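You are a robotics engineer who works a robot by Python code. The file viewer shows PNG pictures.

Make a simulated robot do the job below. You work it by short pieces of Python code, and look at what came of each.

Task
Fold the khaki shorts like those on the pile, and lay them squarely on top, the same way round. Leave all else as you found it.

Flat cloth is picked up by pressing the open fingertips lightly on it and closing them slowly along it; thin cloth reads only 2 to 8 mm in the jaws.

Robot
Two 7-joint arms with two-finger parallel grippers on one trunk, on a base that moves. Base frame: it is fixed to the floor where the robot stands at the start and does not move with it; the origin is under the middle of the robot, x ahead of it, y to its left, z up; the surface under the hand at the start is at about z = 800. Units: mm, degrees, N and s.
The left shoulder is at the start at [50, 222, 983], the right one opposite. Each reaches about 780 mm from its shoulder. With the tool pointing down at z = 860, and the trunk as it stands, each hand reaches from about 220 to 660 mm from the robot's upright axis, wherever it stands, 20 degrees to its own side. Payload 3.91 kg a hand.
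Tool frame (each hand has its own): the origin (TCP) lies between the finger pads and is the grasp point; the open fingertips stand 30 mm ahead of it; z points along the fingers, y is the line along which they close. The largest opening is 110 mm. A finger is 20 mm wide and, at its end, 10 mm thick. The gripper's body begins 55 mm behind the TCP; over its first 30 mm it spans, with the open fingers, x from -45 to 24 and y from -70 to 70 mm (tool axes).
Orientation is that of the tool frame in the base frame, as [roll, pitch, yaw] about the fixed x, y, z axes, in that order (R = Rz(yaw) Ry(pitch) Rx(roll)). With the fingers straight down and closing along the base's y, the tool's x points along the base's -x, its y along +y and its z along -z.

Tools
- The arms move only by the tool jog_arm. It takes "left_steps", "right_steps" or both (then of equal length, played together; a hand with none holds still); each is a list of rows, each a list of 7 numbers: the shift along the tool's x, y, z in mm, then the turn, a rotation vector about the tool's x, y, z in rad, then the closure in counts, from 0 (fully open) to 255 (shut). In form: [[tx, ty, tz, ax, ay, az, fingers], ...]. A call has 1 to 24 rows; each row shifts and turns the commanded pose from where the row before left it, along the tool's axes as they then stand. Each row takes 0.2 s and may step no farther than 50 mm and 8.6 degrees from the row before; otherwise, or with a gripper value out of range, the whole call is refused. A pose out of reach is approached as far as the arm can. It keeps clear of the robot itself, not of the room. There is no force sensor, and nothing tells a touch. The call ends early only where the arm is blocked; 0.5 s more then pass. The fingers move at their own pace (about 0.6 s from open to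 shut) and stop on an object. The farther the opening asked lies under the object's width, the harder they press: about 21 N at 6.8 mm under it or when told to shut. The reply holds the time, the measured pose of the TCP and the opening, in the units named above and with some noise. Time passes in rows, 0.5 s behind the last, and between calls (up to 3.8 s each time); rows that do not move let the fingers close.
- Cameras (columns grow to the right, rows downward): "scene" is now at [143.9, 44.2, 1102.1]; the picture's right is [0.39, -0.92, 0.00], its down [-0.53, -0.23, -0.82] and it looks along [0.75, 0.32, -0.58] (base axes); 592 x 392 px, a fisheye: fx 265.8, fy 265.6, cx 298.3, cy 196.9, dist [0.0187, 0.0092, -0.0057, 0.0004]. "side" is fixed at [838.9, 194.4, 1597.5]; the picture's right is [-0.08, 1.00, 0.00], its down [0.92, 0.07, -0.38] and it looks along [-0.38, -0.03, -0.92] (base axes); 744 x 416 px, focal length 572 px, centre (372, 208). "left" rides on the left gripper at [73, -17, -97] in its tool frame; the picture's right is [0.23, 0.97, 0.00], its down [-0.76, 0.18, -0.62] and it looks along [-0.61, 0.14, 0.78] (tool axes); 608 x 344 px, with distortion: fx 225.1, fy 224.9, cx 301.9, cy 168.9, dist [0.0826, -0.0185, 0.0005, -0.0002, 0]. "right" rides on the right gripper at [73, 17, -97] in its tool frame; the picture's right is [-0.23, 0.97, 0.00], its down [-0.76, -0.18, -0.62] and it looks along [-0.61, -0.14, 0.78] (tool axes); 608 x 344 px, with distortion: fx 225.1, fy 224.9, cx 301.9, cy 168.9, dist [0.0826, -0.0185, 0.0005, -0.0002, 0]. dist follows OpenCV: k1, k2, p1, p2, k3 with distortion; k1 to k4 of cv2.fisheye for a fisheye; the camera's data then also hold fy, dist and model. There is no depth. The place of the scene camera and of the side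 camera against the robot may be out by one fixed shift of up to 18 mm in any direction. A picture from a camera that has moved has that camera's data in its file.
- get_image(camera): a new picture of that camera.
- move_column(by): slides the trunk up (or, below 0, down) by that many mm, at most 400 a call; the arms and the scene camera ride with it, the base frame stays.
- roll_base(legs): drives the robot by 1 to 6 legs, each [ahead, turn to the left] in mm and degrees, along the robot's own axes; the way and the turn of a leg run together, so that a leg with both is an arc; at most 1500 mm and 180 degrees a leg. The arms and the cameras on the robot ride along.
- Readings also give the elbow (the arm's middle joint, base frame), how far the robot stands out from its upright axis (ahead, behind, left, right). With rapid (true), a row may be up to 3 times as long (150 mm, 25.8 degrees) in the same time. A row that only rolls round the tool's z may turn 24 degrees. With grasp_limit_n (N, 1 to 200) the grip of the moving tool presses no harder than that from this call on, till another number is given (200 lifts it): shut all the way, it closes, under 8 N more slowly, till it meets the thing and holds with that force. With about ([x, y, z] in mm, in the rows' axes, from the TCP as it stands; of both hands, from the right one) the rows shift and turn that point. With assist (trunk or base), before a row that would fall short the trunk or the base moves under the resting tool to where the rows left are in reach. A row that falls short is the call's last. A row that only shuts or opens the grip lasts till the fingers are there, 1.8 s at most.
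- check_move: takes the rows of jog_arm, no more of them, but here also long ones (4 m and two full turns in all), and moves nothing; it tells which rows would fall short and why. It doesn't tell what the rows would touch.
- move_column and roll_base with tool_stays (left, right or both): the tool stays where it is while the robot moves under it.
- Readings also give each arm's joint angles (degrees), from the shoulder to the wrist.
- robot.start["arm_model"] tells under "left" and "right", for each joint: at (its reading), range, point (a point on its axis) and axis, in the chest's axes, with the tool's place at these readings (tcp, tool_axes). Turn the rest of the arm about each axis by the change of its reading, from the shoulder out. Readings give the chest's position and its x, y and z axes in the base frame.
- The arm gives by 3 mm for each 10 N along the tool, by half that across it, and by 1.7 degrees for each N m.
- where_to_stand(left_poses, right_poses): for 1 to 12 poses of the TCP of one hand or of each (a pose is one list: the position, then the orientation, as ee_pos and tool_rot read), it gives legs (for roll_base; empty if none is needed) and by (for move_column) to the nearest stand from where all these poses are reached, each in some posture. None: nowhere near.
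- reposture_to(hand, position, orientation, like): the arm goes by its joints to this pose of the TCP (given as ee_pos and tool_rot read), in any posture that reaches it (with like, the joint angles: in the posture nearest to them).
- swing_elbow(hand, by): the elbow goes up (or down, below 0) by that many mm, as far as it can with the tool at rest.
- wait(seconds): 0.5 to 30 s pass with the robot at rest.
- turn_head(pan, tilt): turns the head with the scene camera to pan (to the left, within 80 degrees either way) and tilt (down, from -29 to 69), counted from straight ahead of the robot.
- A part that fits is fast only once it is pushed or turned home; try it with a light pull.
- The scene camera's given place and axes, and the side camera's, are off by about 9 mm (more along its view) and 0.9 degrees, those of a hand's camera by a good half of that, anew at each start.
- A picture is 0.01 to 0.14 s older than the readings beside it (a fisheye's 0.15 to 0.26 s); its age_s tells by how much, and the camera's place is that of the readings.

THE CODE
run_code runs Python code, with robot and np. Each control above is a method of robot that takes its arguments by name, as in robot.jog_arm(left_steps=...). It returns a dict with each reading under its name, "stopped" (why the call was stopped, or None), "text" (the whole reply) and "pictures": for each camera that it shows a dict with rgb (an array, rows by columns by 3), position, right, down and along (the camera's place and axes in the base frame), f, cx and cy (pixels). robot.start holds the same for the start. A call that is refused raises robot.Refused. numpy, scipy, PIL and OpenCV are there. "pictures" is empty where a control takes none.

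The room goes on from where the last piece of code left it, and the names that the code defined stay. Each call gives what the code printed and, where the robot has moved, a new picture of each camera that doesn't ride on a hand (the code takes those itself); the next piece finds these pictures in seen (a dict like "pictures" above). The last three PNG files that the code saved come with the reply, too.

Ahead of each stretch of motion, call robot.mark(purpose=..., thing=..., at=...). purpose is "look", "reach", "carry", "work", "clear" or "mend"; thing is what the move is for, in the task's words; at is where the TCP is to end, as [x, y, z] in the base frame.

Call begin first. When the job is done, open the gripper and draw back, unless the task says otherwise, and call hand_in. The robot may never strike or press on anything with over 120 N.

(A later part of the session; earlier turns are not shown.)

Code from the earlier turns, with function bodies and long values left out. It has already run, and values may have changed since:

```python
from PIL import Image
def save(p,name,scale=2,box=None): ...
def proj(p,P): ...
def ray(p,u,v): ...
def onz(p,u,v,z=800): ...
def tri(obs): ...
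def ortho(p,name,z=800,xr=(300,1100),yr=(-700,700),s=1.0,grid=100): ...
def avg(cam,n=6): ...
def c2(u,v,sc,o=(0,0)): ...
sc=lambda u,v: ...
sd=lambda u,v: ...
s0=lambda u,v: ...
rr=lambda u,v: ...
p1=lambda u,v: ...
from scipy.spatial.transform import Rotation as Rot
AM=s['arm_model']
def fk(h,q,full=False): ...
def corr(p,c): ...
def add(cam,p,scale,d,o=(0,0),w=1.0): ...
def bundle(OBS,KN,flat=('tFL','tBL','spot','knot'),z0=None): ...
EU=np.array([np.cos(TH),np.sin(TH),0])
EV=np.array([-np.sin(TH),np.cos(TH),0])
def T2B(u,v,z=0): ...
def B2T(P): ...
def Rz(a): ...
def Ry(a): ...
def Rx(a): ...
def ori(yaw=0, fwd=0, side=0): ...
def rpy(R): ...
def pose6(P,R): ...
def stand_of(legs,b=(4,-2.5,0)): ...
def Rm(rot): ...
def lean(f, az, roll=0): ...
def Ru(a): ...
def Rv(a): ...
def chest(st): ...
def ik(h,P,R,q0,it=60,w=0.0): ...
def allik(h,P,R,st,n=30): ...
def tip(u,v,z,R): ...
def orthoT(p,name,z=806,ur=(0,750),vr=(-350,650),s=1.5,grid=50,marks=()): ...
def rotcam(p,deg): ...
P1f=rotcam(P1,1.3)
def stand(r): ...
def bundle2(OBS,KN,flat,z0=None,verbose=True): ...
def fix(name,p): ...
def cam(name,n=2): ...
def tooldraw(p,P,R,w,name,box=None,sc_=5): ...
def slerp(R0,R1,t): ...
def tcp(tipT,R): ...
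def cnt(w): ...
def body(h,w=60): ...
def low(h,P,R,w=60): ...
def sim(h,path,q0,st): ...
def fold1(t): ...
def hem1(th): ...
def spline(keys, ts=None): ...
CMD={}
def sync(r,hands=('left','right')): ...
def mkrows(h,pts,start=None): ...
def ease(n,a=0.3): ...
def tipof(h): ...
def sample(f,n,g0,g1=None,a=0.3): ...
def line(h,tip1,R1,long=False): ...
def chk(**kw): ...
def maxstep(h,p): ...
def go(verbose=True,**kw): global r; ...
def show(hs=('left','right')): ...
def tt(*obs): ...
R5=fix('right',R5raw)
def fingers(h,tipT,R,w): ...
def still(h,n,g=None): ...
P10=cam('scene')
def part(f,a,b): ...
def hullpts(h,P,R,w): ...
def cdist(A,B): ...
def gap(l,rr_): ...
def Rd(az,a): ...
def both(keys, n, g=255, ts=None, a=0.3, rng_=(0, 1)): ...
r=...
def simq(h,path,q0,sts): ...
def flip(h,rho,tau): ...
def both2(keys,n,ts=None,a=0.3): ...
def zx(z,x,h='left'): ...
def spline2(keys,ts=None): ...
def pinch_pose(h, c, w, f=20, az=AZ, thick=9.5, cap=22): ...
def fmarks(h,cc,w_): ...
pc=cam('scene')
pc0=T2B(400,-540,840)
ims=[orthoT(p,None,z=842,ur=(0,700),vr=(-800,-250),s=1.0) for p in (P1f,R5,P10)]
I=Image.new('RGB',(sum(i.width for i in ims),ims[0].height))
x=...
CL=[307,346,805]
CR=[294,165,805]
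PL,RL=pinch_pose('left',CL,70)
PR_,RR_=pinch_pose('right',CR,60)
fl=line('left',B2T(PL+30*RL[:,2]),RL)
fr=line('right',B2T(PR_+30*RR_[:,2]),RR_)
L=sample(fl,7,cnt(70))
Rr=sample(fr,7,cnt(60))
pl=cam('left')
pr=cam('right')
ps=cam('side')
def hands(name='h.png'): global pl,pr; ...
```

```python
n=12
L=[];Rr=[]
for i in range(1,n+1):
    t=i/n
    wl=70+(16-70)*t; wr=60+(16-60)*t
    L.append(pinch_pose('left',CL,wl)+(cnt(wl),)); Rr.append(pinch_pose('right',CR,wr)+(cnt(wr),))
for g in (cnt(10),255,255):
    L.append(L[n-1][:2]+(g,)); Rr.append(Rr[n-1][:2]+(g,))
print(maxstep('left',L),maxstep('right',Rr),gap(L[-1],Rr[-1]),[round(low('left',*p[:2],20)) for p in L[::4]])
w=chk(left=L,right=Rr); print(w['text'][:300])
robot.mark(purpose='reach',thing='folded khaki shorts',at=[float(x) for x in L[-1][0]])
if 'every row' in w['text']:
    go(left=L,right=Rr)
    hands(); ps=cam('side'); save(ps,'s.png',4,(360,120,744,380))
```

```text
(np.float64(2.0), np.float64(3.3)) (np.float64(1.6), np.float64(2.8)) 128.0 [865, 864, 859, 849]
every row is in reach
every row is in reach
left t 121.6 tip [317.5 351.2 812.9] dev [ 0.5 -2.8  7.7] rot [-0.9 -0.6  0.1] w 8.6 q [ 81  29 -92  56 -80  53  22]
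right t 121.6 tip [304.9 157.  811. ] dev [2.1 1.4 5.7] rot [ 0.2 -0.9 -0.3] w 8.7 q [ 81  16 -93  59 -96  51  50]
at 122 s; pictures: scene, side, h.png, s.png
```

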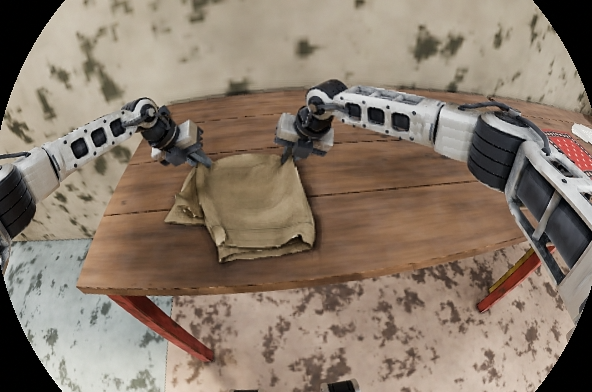

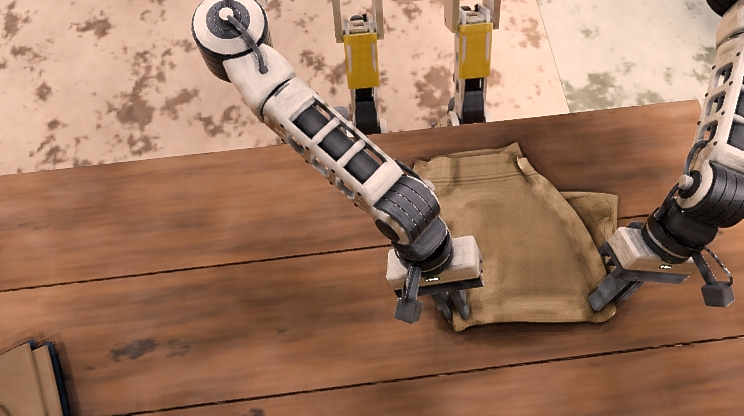

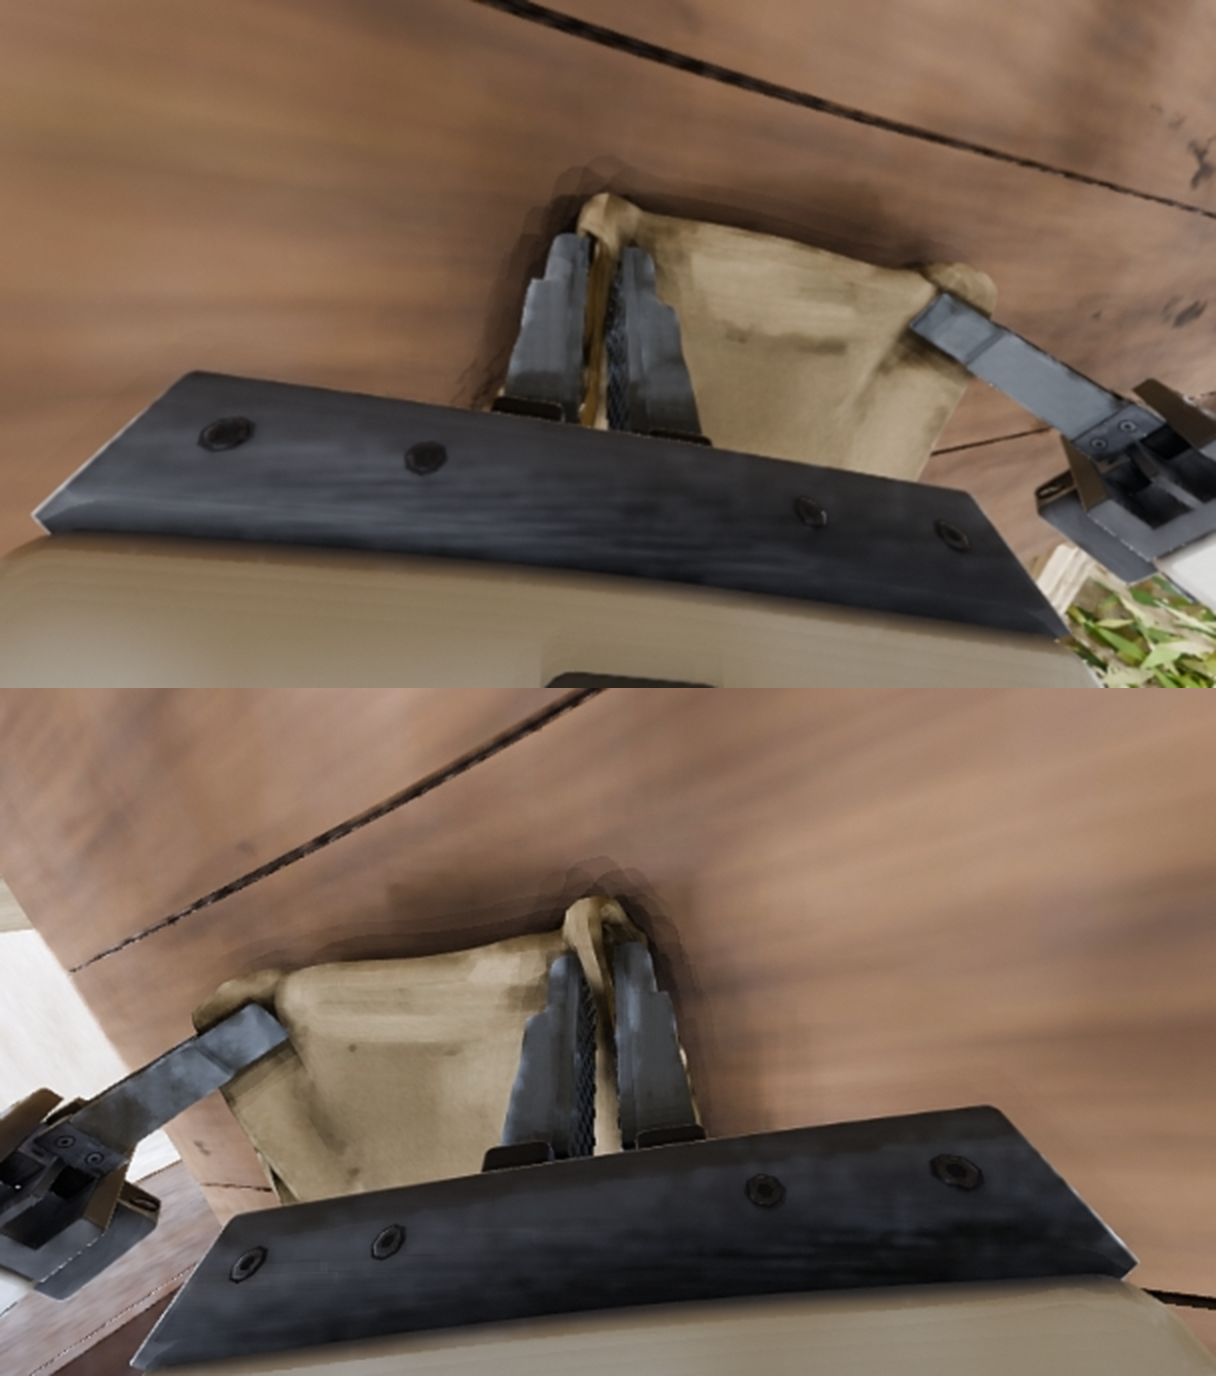

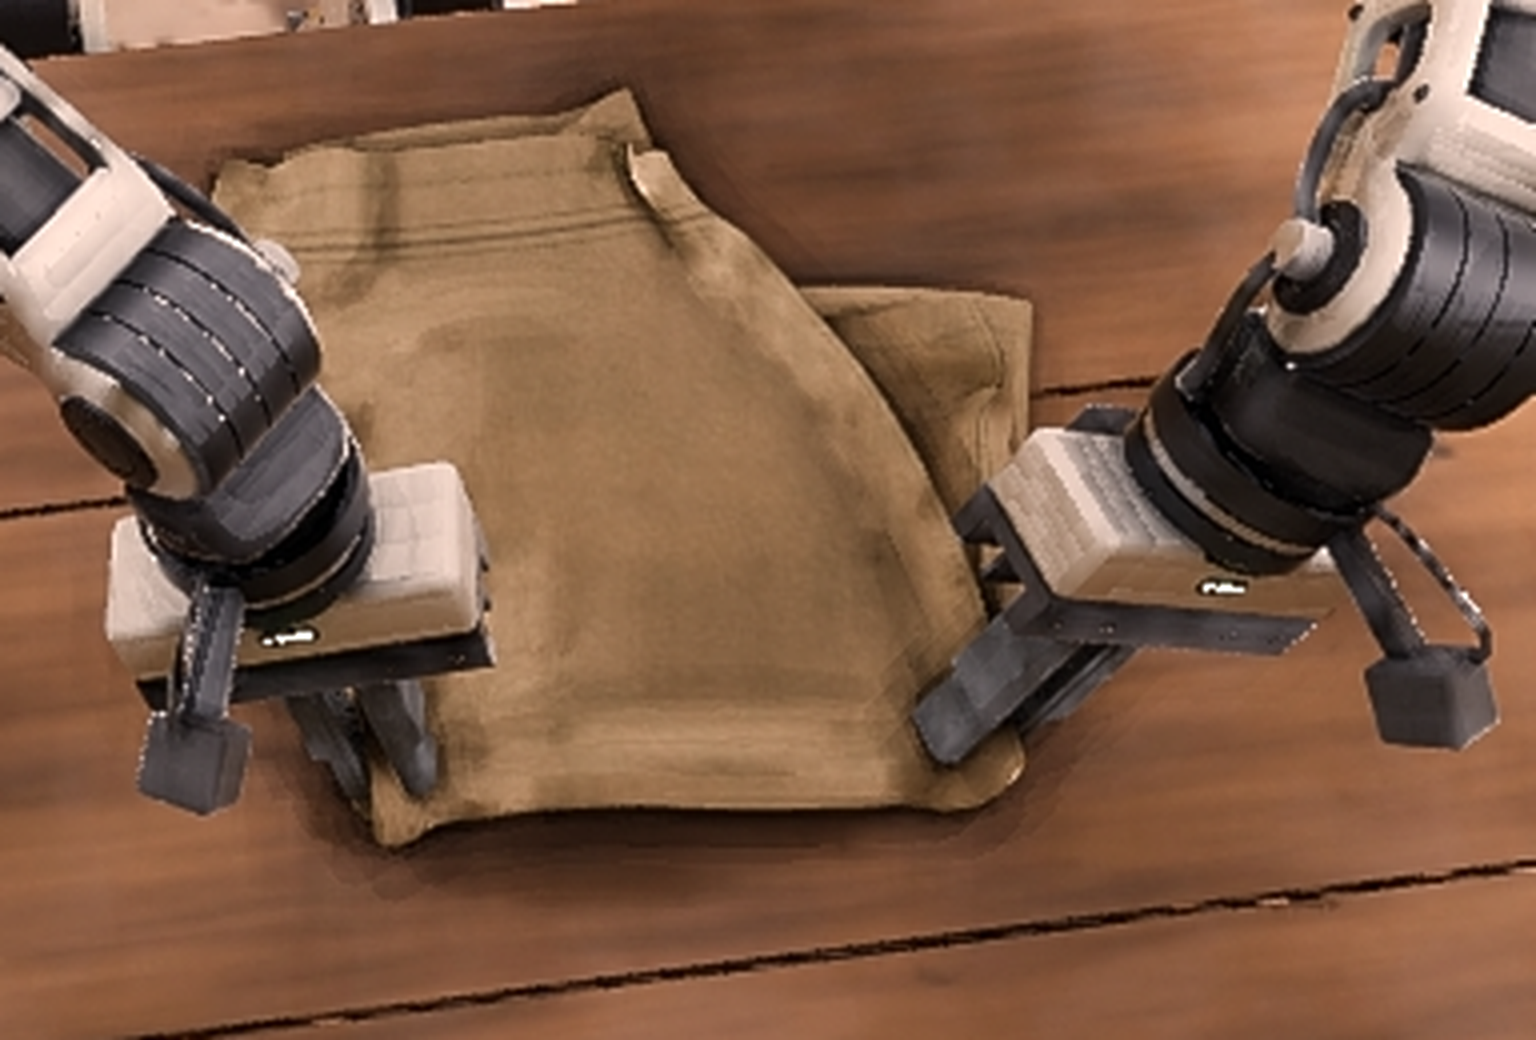

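```python
for h in('left','right'): print([j['range'] for j in robot.start['arm_model'][h]['joints']] if 'joints' in robot.start['arm_model'][h] else robot.start['arm_model'][h].keys())
print(np.round(B2T(onz(pc,850/2.5,955/2.5,80))), np.round(B2T(onz(pc,615/2.5,975/2.5,80))))
print(np.round(B2T(onz(ps,365,120,80))), np.round(B2T(onz(ps,472,120,80))))
print(stand(r))
```

```text
dict_keys(['at', 'range', 'point', 'axis', 'slides', 'tcp', 'tool_axes'])
dict_keys(['at', 'range', 'point', 'axis', 'slides', 'tcp', 'tool_axes'])
[-126.   21.   80.] [-116.  384.   80.]
[-449.  105.   80.] [-409.  428.   80.]
(np.float64(-336.32110559808365), np.float64(202.69966747134433), -0.9000000000000004, np.float64(1093.0))
at 122 s; pictures: none, as the robot has not moved
```

```python
print(AM['left']['range']); print(AM['right']['range'])
def Rlat(az,a):
    l=-np.sin(np.radians(az))*EU+np.cos(np.radians(az))*EV; return Rot.from_rotvec(-np.radians(a)*l).as_matrix()
def two(c,az,df,tau,d=97.3):
    l=np.array([-np.sin(np.radians(az)),np.cos(np.radians(az)),0]); out={}
    for h,sg in(('left',1),('right',-1)):
        R=Rlat(az,df)@Rd(az,-sg*tau)@lean(20,az,180)
        out[h]=(np.array(c,float)+sg*d*l,R)
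    return out
def twopath(keys,ts=None):
    K=np.array(keys,float); ts=np.linspace(0,1,len(K)) if ts is None else np.array(ts,float)
    from scipy.interpolate import PchipInterpolator
    s=PchipInterpolator(ts,K)
    def F(h): 
        def f(t):
            k=s(t); return two(k[:3],k[3],k[4],k[5],k[6])[h]
        return f
    return F('left'),F('right')
tw=two([311.2,254.1,812],-3.7,0,21.4)
for h in tw: print(np.round(tw[h][0],1), np.round(np.degrees(Rot.from_matrix(tw[h][1]@CMD[h][1].T).as_rotvec()),1))
S0=stand(r)
def simtwo(keys,st,q0,n=16,show_=(0,4,8,12,16)):
    fl,fr=twopath(keys); res={}
    for h,f in(('left',fl),('right',fr)):
        path=[(tcp(*f(t)),f(t)[1]) for t in np.linspace(0,1,n+1)]
        o=simq(h,path,q0[h],[st]*(n+1)); res[h]=o[-1][0]
        for i in show_: print('  ',h,i,np.round(o[i][0]),round(o[i][1],1),np.round(o[i][2]))
        print('  maxerr',round(max(x[1] for x in o),1))
    return res
q0={h:r[h+'_joint angles'] for h in('left','right')}
lift=[[311,254,812,-3.7,0,21.4,97.3],[290,255,900,-3.7,12,24,97.3],[240,240,1070,-3.7,30,28,97.3],[225,170,1190,5,35,28,97.3]]
q1=simtwo(lift,S0,q0)
def rel2(stA,stB,k):
    k=np.array(k,float); a=np.radians(stB[2]-stA[2]); d=k[:2]-np.array(stA[:2])
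    k[:2]=np.array(stB[:2])+[np.cos(a)*d[0]-np.sin(a)*d[1],np.sin(a)*d[0]+np.cos(a)*d[1]]; k[3]+=stB[2]-stA[2]; return k
A=np.array([0.934,0.358]); CF=np.array([491,-487.])
for S1 in[(-215,-540,12,1093),(-190,-540,12,1093),(-215,-540,6,1093)]:
    print(S1, np.round(rel2(S0,S1,lift[-1])))
    lay=[rel2(S0,S1,lift[-1]),[*(CF-295*A),1105,21,20,30,97.3],[*(CF-195*A),1020,21,16,33,97.3],[*(CF-100*A),940,21,12,37,97.3],[*CF,860,21,8,40,97.3]]
    simtwo(lay,S1,q1)
```

```text
[[-66.0, 170.0], [-23.0, 147.0], [-147.0, 147.0], [2.0, 144.0], [-164.0, 164.0], [-115.0, 115.0], [-172.0, 172.0]]
[[-66.0, 170.0], [-23.0, 147.0], [-147.0, 147.0], [2.0, 144.0], [-164.0, 164.0], [-115.0, 115.0], [-172.0, 172.0]]
[317.5 351.2 812. ] [0.  0.  0.3]
[304.9 157.  812. ] [-0.  -0.   0.3]
   left 0 [ 82.  29. -92.  55. -80.  54.  23.] 0.1 [ -14.  546. 1053.]
   left 4 [ 87.  39. -93.  74. -86.  48.  33.] 0.0 [ -37.  593. 1077.]
   left 8 [ 95.  51. -91.  96. -96.  44.  45.] 0.0 [ -78.  640. 1110.]
   left 12 [106.  53. -86. 105. -99.  49.  54.] 0.0 [ -93.  648. 1146.]
   left 16 [ 117.   41.  -84.  104. -107.   63.   75.] 0.0 [ -68.  599. 1203.]
  maxerr 0.1
   right 0 [ 81.  16. -93.  57. -94.  52.  49.] 0.2 [  -2.  -86. 1049.]
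   right 4 [  87.   24.  -94.   76. -104.   50.   63.] 0.0 [ -12. -128. 1078.]
   right 8 [  96.   34.  -92.   98. -116.   51.   77.] 0.0 [ -37. -176. 1120.]
   right 12 [ 107.   42.  -86.  107. -113.   56.   75.] 0.0 [ -67. -206. 1162.]
   right 16 [111.  49. -80.  97. -90.  55.  45.] 0.0 [ -97. -233. 1173.]
  maxerr 0.2
(-215, -540, 12, 1093) [ 339. -447. 1190.   18.   35.   28.   97.]
   left 0 [ 117.   41.  -84.  104. -107.   63.   75.] 0.0 [ -42.  -94. 1203.]
   left 4 [ 120.   23.  -83.  124. -105.   77.  117.] 0.0 [   4. -164. 1236.]
   left 8 [ 105.   29.  -92.  114. -117.   61.  106.] 0.0 [  17. -135. 1164.]
   left 12 [  94.   28.  -96.   93. -115.   43.   90.] 0.0 [  29. -137. 1108.]
   left 16 [ 82.  16. -92.  55. -87.  34.  49.] 0.2 [  57. -191. 1049.]
  maxerr 0.2
   right 0 [111.  49. -80.  97. -90.  55.  45.] 0.0 [ 115. -912. 1173.]
   right 4 [108.  82. -76. 119. -67.  66.  32.] 0.0 [   -4. -1021.  1116.]
   right 8 [ 96.  68. -84. 102. -69.  55.  22.] 0.0 [  60. -984. 1109.]
   right 12 [ 86.  50. -85.  72. -60.  54.   5.] 0.0 [ 127. -914. 1081.]
   right 16 [ 79.  23. -81.  26. -52.  61. -16.] 20.7 [ 172. -786. 1043.]
  maxerr 20.7
(-190, -540, 12, 1093) [ 364. -447. 1190.   18.   35.   28.   97.]
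   left 0 [ 117.   41.  -84.  104. -107.   63.   75.] 0.0 [ -17.  -94. 1203.]
   left 4 [ 122.   24.  -81.  128. -103.   79.  121.] 0.0 [  23. -164. 1244.]
   left 8 [ 107.   30.  -92.  119. -118.   63.  110.] 0.0 [  35. -128. 1168.]
   left 12 [  95.   31.  -97.  100. -118.   44.   95.] 0.0 [  44. -125. 1112.]
   left 16 [ 84.  21. -97.  66. -92.  31.  60.] 0.2 [  71. -167. 1060.]
  maxerr 0.3
   right 0 [111.  49. -80.  97. -90.  55.  45.] 0.0 [ 140. -912. 1173.]
   right 4 [109.  85. -76. 124. -66.  67.  35.] 0.0 [    6. -1027.  1112.]
   right 8 [ 98.  72. -85. 108. -70.  54.  26.] 0.0 [  71. -995. 1109.]
   right 12 [ 87.  54. -87.  81. -62.  51.   9.] 0.0 [ 139. -932. 1084.]
   right 16 [ 80.  20. -81.  19. -51.  66. -19.] 0.4 [ 199. -769. 1046.]
  maxerr 0.4
(-215, -540, 6, 1093) [ 346. -505. 1190.   12.   35.   28.   97.]
   left 0 [ 117.   41.  -84.  104. -107.   63.   75.] 0.0 [   4. -114. 1203.]
   left 4 [ 121.   29.  -83.  128. -104.   81.  120.] 0.0 [  27. -164. 1235.]
   left 8 [ 106.   37.  -93.  119. -118.   64.  109.] 0.0 [  35. -128. 1161.]
   left 12 [  94.   37.  -97.  100. -118.   45.   94.] 0.0 [  43. -126. 1109.]
   left 16 [ 84.  27. -96.  66. -92.  31.  59.] 0.2 [  70. -169. 1060.]
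  maxerr 0.2
   right 0 [111.  49. -80.  97. -90.  55.  45.] 0.0 [  75. -944. 1173.]
   right 4 [106.  73. -76. 115. -67.  64.  31.] 0.0 [  -11. -1022.  1127.]
   right 8 [ 95.  58. -83.  96. -68.  56.  21.] 0.0 [  56. -979. 1110.]
   right 12 [ 85.  38. -82.  64. -61.  57.   3.] 0.1 [ 119. -899. 1075.]
   right 16 [ 81.   6. -76.   4. -54.  69. -25.] 45.9 [ 152. -735. 1049.]
  maxerr 45.9
at 122 s; pictures: none, as the robot has not moved
```

```python
def tworows(keys,n,ts=None,g=255,a=0.3):
    fl,fr=twopath(keys,ts); return sample(fl,n,g,a=a),sample(fr,n,g,a=a)
lift=[[311.2,254.1,812,-3.7,0,21.4,97.3],[290,255,900,-3.7,12,24,97.3],[240,245,1070,-3.7,28,27,97.3],[225,190,1190,2,33,28,97.3]]
S1=(-180,-540,14,1093)
lay=[rel2(S0,S1,lift[-1]),[*(CF-295*A),1105,21,15,30,97.3],[*(CF-195*A),1020,21,14,30,97.3],[*(CF-100*A),940,21,12,32,97.3],[*CF,860,21,8,35,97.3]]
print(np.round(lay[0]))
layrel=[rel2(S1,S0,k) for k in lay]
L1,R1=tworows(lift,6,a=0.01); L2,R2=tworows(layrel,16,a=0.01)
w=chk(left=L1+L2,right=R1+R2)
q1=simtwo(lift,S0,q0,show_=(16,)); simtwo(lay,S1,q1)
print([gap(a,b) for a,b in zip(L1+L2,R1+R2)])
c_,C_=chest(S0)
for p in L2[::2]: print(np.round(C_.T@(p[0]-190*p[1][:,2]-c_)), np.round(C_.T@(p[0]+p[1]@[73,-17,-97]-c_)))
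print(np.round(C_.T@(np.array(pc['position'])-c_)))
```

```text
[ 366. -408. 1190.   17.   33.   28.   97.]
every row is in reach
   left 16 [ 116.   44.  -83.  102. -100.   61.   66.] 0.0 [ -76.  613. 1197.]
  maxerr 0.1
   right 16 [113.  45. -80.  98. -94.  59.  54.] 0.0 [ -88. -220. 1182.]
  maxerr 0.2
   left 0 [ 116.   44.  -83.  102. -100.   61.   66.] 0.0 [ -34.  -77. 1197.]
   left 4 [124.  23. -82. 125. -97.  75. 119.] 0.0 [  17. -160. 1251.]
   left 8 [ 110.   27.  -94.  117. -112.   63.  109.] 0.0 [  38. -137. 1186.]
   left 12 [  98.   26. -100.   99. -116.   48.   96.] 0.0 [  53. -136. 1129.]
   left 16 [ 86.  17. -99.  66. -96.  35.  64.] 0.1 [  79. -175. 1071.]
  maxerr 0.4
   right 0 [113.  45. -80.  98. -94.  59.  54.] 0.0 [ 169. -885. 1182.]
   right 4 [111.  86. -74. 123. -63.  73.  38.] 0.0 [   28. -1022.  1112.]
   right 8 [ 99.  75. -84. 112. -73.  58.  31.] 0.0 [  83. -994. 1110.]
   right 12 [ 89.  59. -88.  89. -70.  50.  18.] 0.0 [ 147. -940. 1090.]
   right 16 [ 80.  33. -84.  43. -59.  57.  -6.] 0.3 [ 207. -822. 1049.]
  maxerr 0.3
[np.float64(127.0), np.float64(132.0), np.float64(137.0), np.float64(141.0), np.float64(144.0), np.float64(145.0), np.float64(147.0), np.float64(149.0), np.float64(151.0), np.float64(151.0), np.float64(151.0), np.float64(151.0), np.float64(151.0), np.float64(151.0), np.float64(152.0), np.float64(154.0), np.float64(156.0), np.float64(158.0), np.float64(160.0), np.float64(162.0), np.float64(165.0), np.float64(168.0)]
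[322. 128. 204.] [440. 122. 193.]
[239.  50. 183.] [354.  47. 152.]
[240.  39. 145.] [354.  37. 110.]
[301.  47. 103.] [414.  44.  67.]
[355.  54.  63.] [469.  51.  25.]
[405.  64.  23.] [518.  59. -16.]
[457.  74. -17.] [569.  68. -58.]
[512.  85. -56.] [ 622.   78. -101.]
[141. -17. 103.]
at 122 s; pictures: scene, side
```

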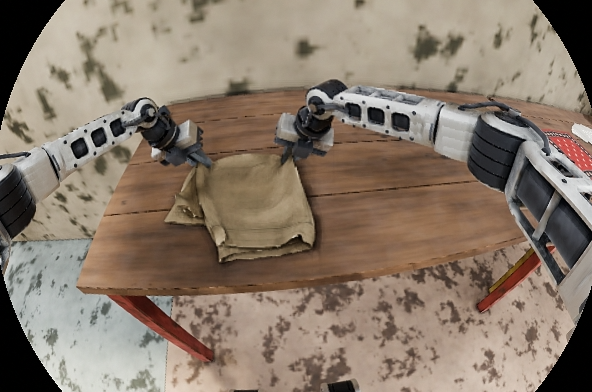

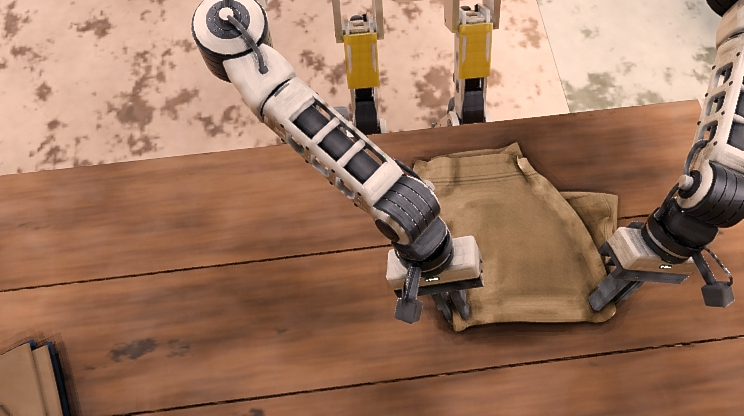

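```python
lift=[[311.2,254.1,812,-3.7,0,21.4,97.3],[296,255,900,-3.7,10,24,97.3],[245,250,1070,-3.7,26,27,97.3],[228,205,1180,0,30,28,97.3]]
L,Rr=tworows(lift[:2],8)
print(maxstep('left',L),maxstep('right',Rr))
robot.mark(purpose='carry',thing='folded khaki shorts',at=[float(x) for x in L[-1][0]])
go(left=L,right=Rr)
hands(); ps=cam('side'); pc=cam('scene'); save(ps,'s.png',4,(360,120,744,380)); save(pc,'c.png',6,(120,80,370,280))
```

```text
(np.float64(14.6), np.float64(1.7)) (np.float64(14.6), np.float64(1.7))
left t 123.7 tip [300.5 351.9 901.5] dev [-1.8 -0.2  1.5] rot [-0.2 -0.1  0.2] w 7.2 q [ 90  41 -94  78 -86  48  35]
right t 123.7 tip [288.4 157.7 898.2] dev [-1.4 -0.2 -1.8] rot [ 0.2 -0.4  0. ] w 6.3 q [  90   26  -94   80 -104   50   64]
at 124 s; pictures: scene, side, h.png, s.png, c.png
```

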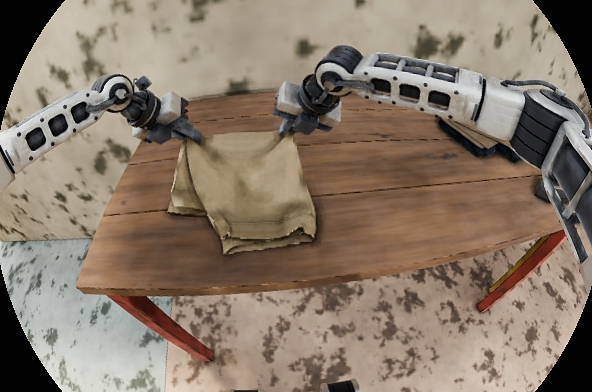

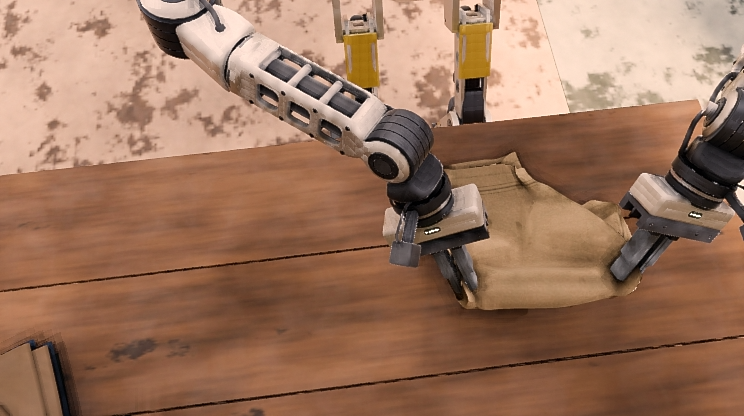

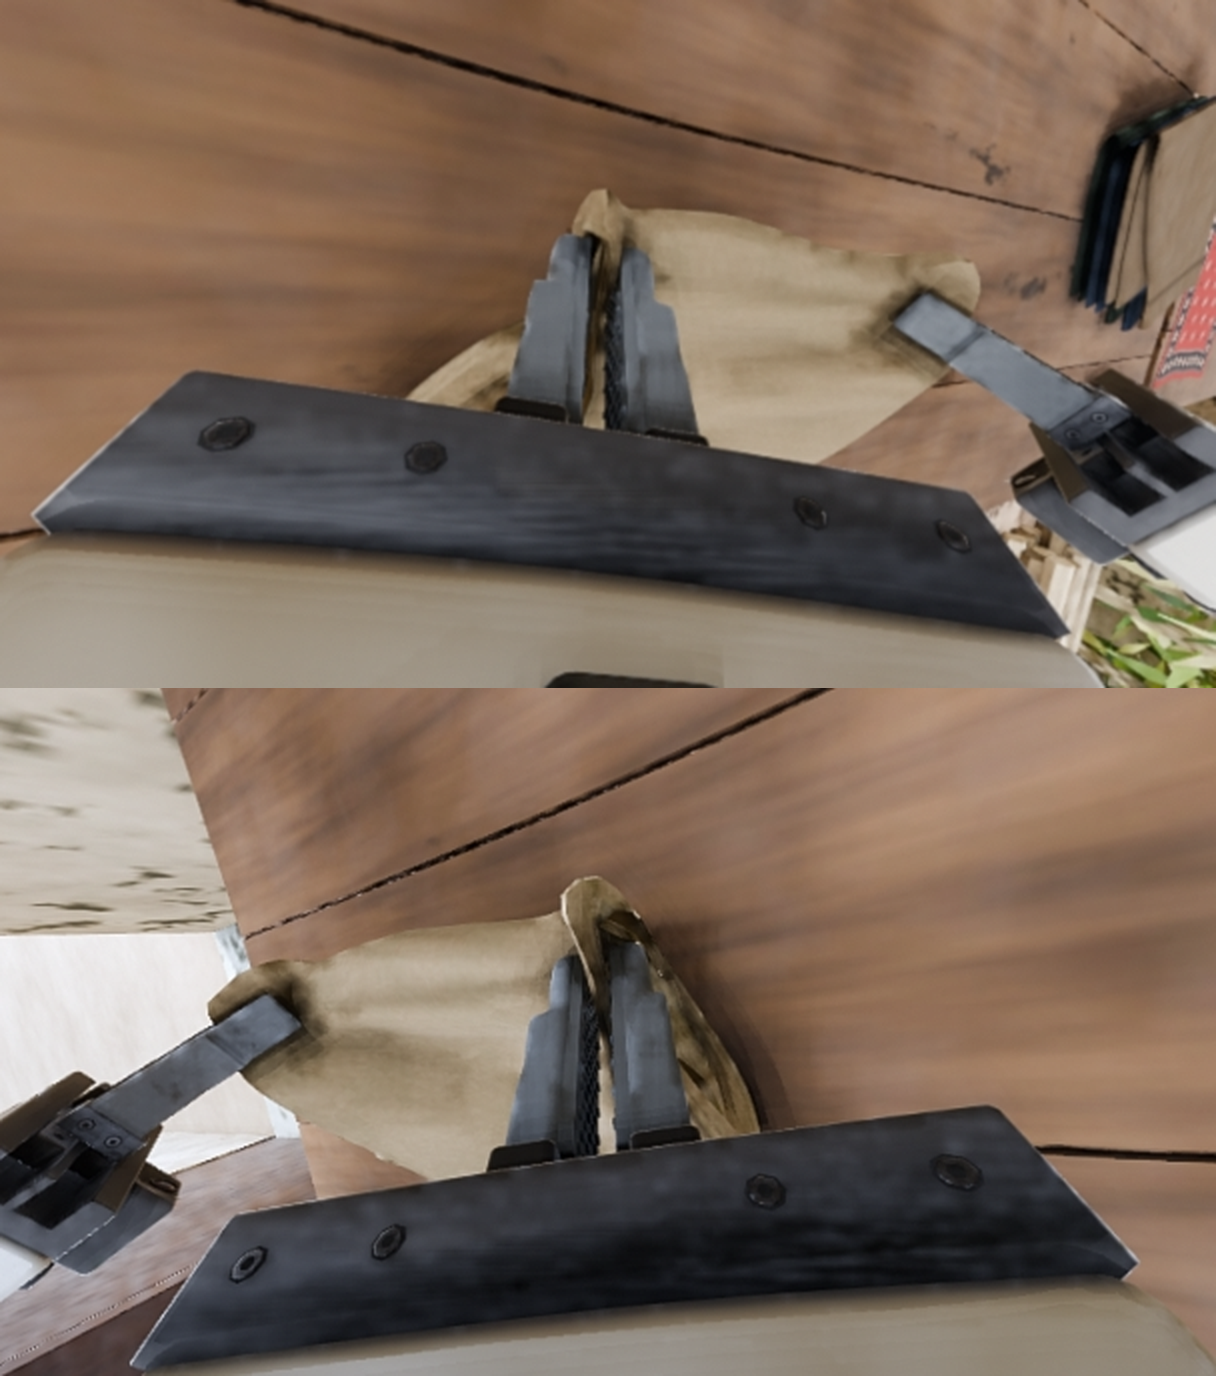

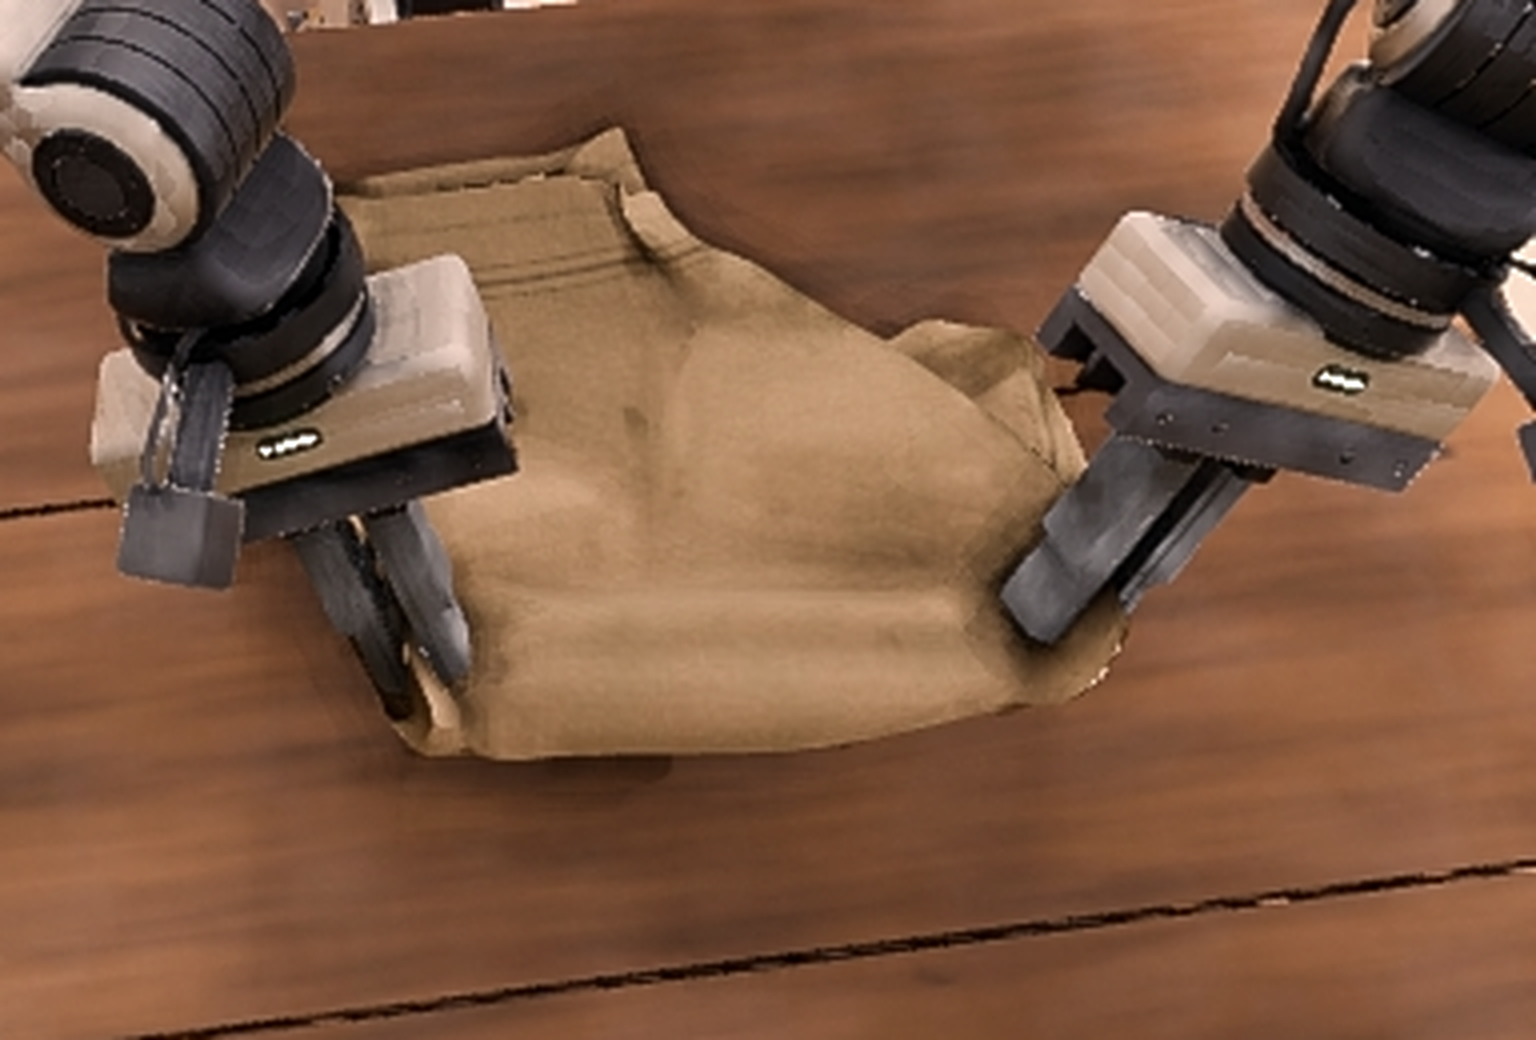

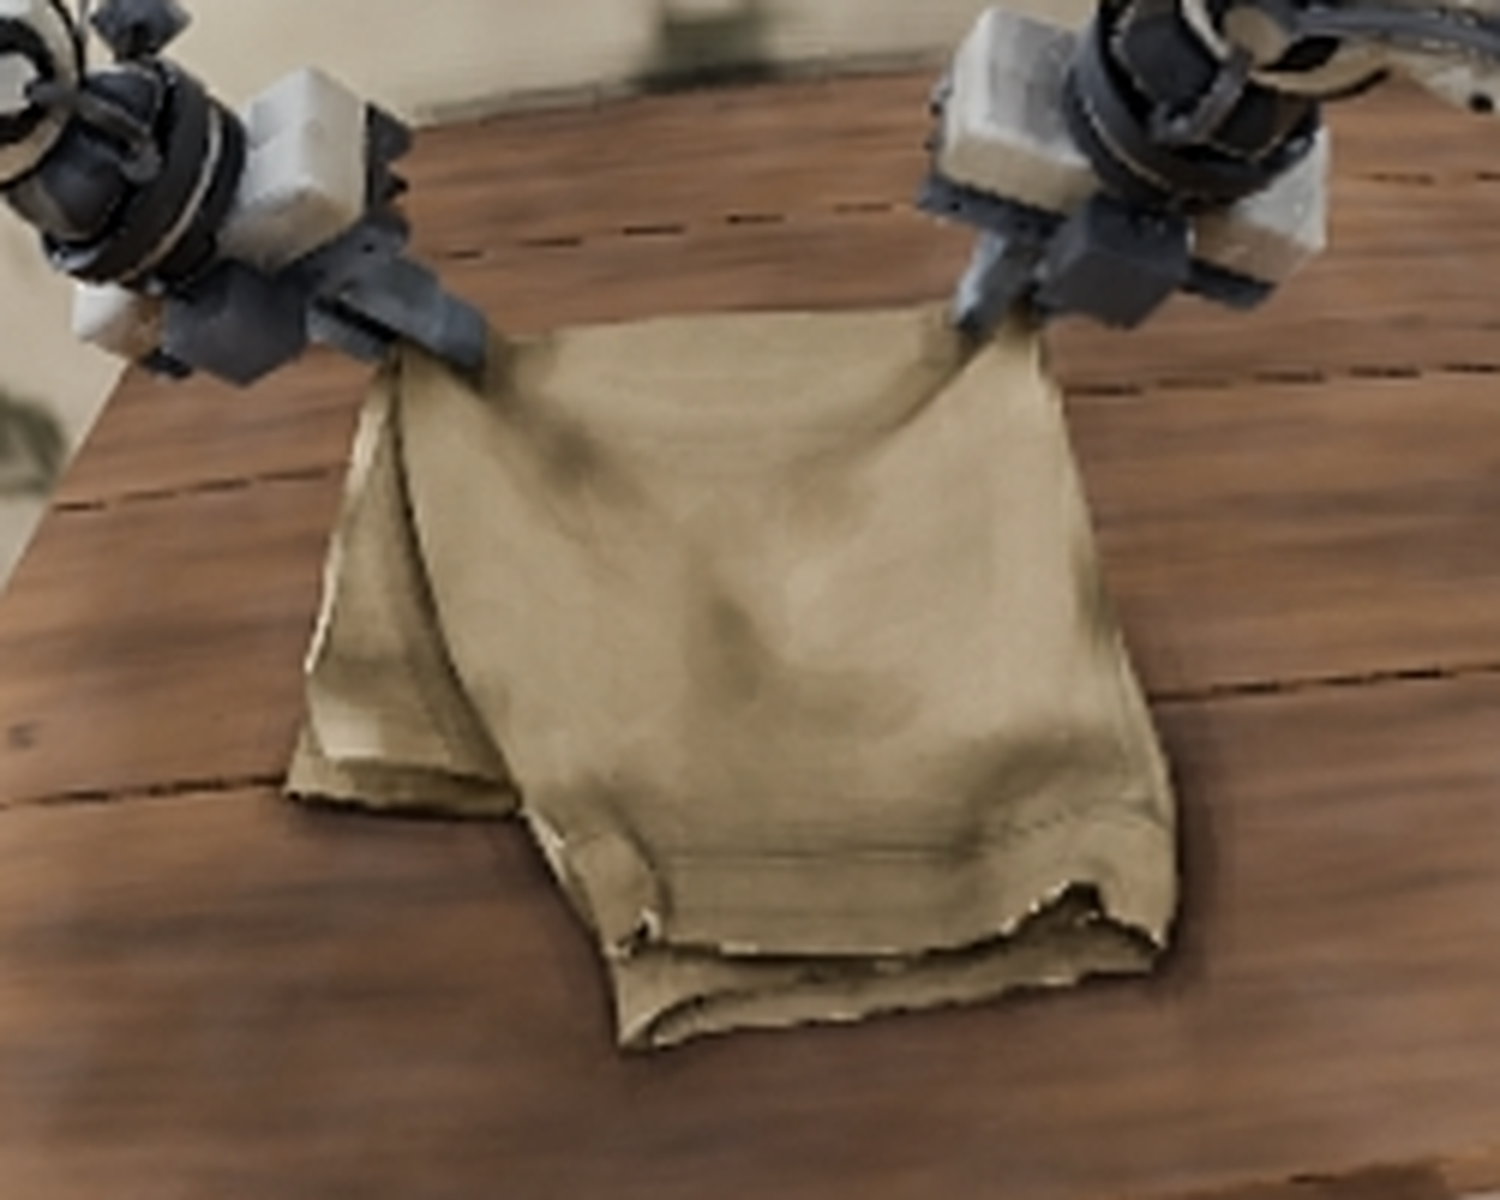

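```python
L,Rr=tworows(lift[1:],18,ts=[0,0.6,1])
print(maxstep('left',L),maxstep('right',Rr))
w=chk(left=L,right=Rr)
robot.mark(purpose='carry',thing='folded khaki shorts',at=[float(x) for x in L[-1][0]])
if 'every row' in w['text']:
    go(left=L,right=Rr)
    hands(); ps=cam('side'); pc=cam('scene'); save(ps,'s.png',4,(300,0,700,280)); save(pc,'c.png',5,(130,0,450,240))
```

```text
(np.float64(22.4), np.float64(2.2)) (np.float64(22.1), np.float64(2.2))
every row is in reach
left t 128.1 tip [ 226.6  302.2 1180.1] dev [-1.4 -0.1  0.1] rot [-0.3 -0.3 -0.1] w 7.2 q [116  46 -85 100 -94  59  60]
right t 128.1 tip [ 226.6  106.3 1179.4] dev [-1.4 -1.4 -0.6] rot [ 0.2 -0.  -0.2] w 6.2 q [112  43 -80  98 -96  61  59]
at 130 s; pictures: scene, side, h.png, s.png, c.png
```

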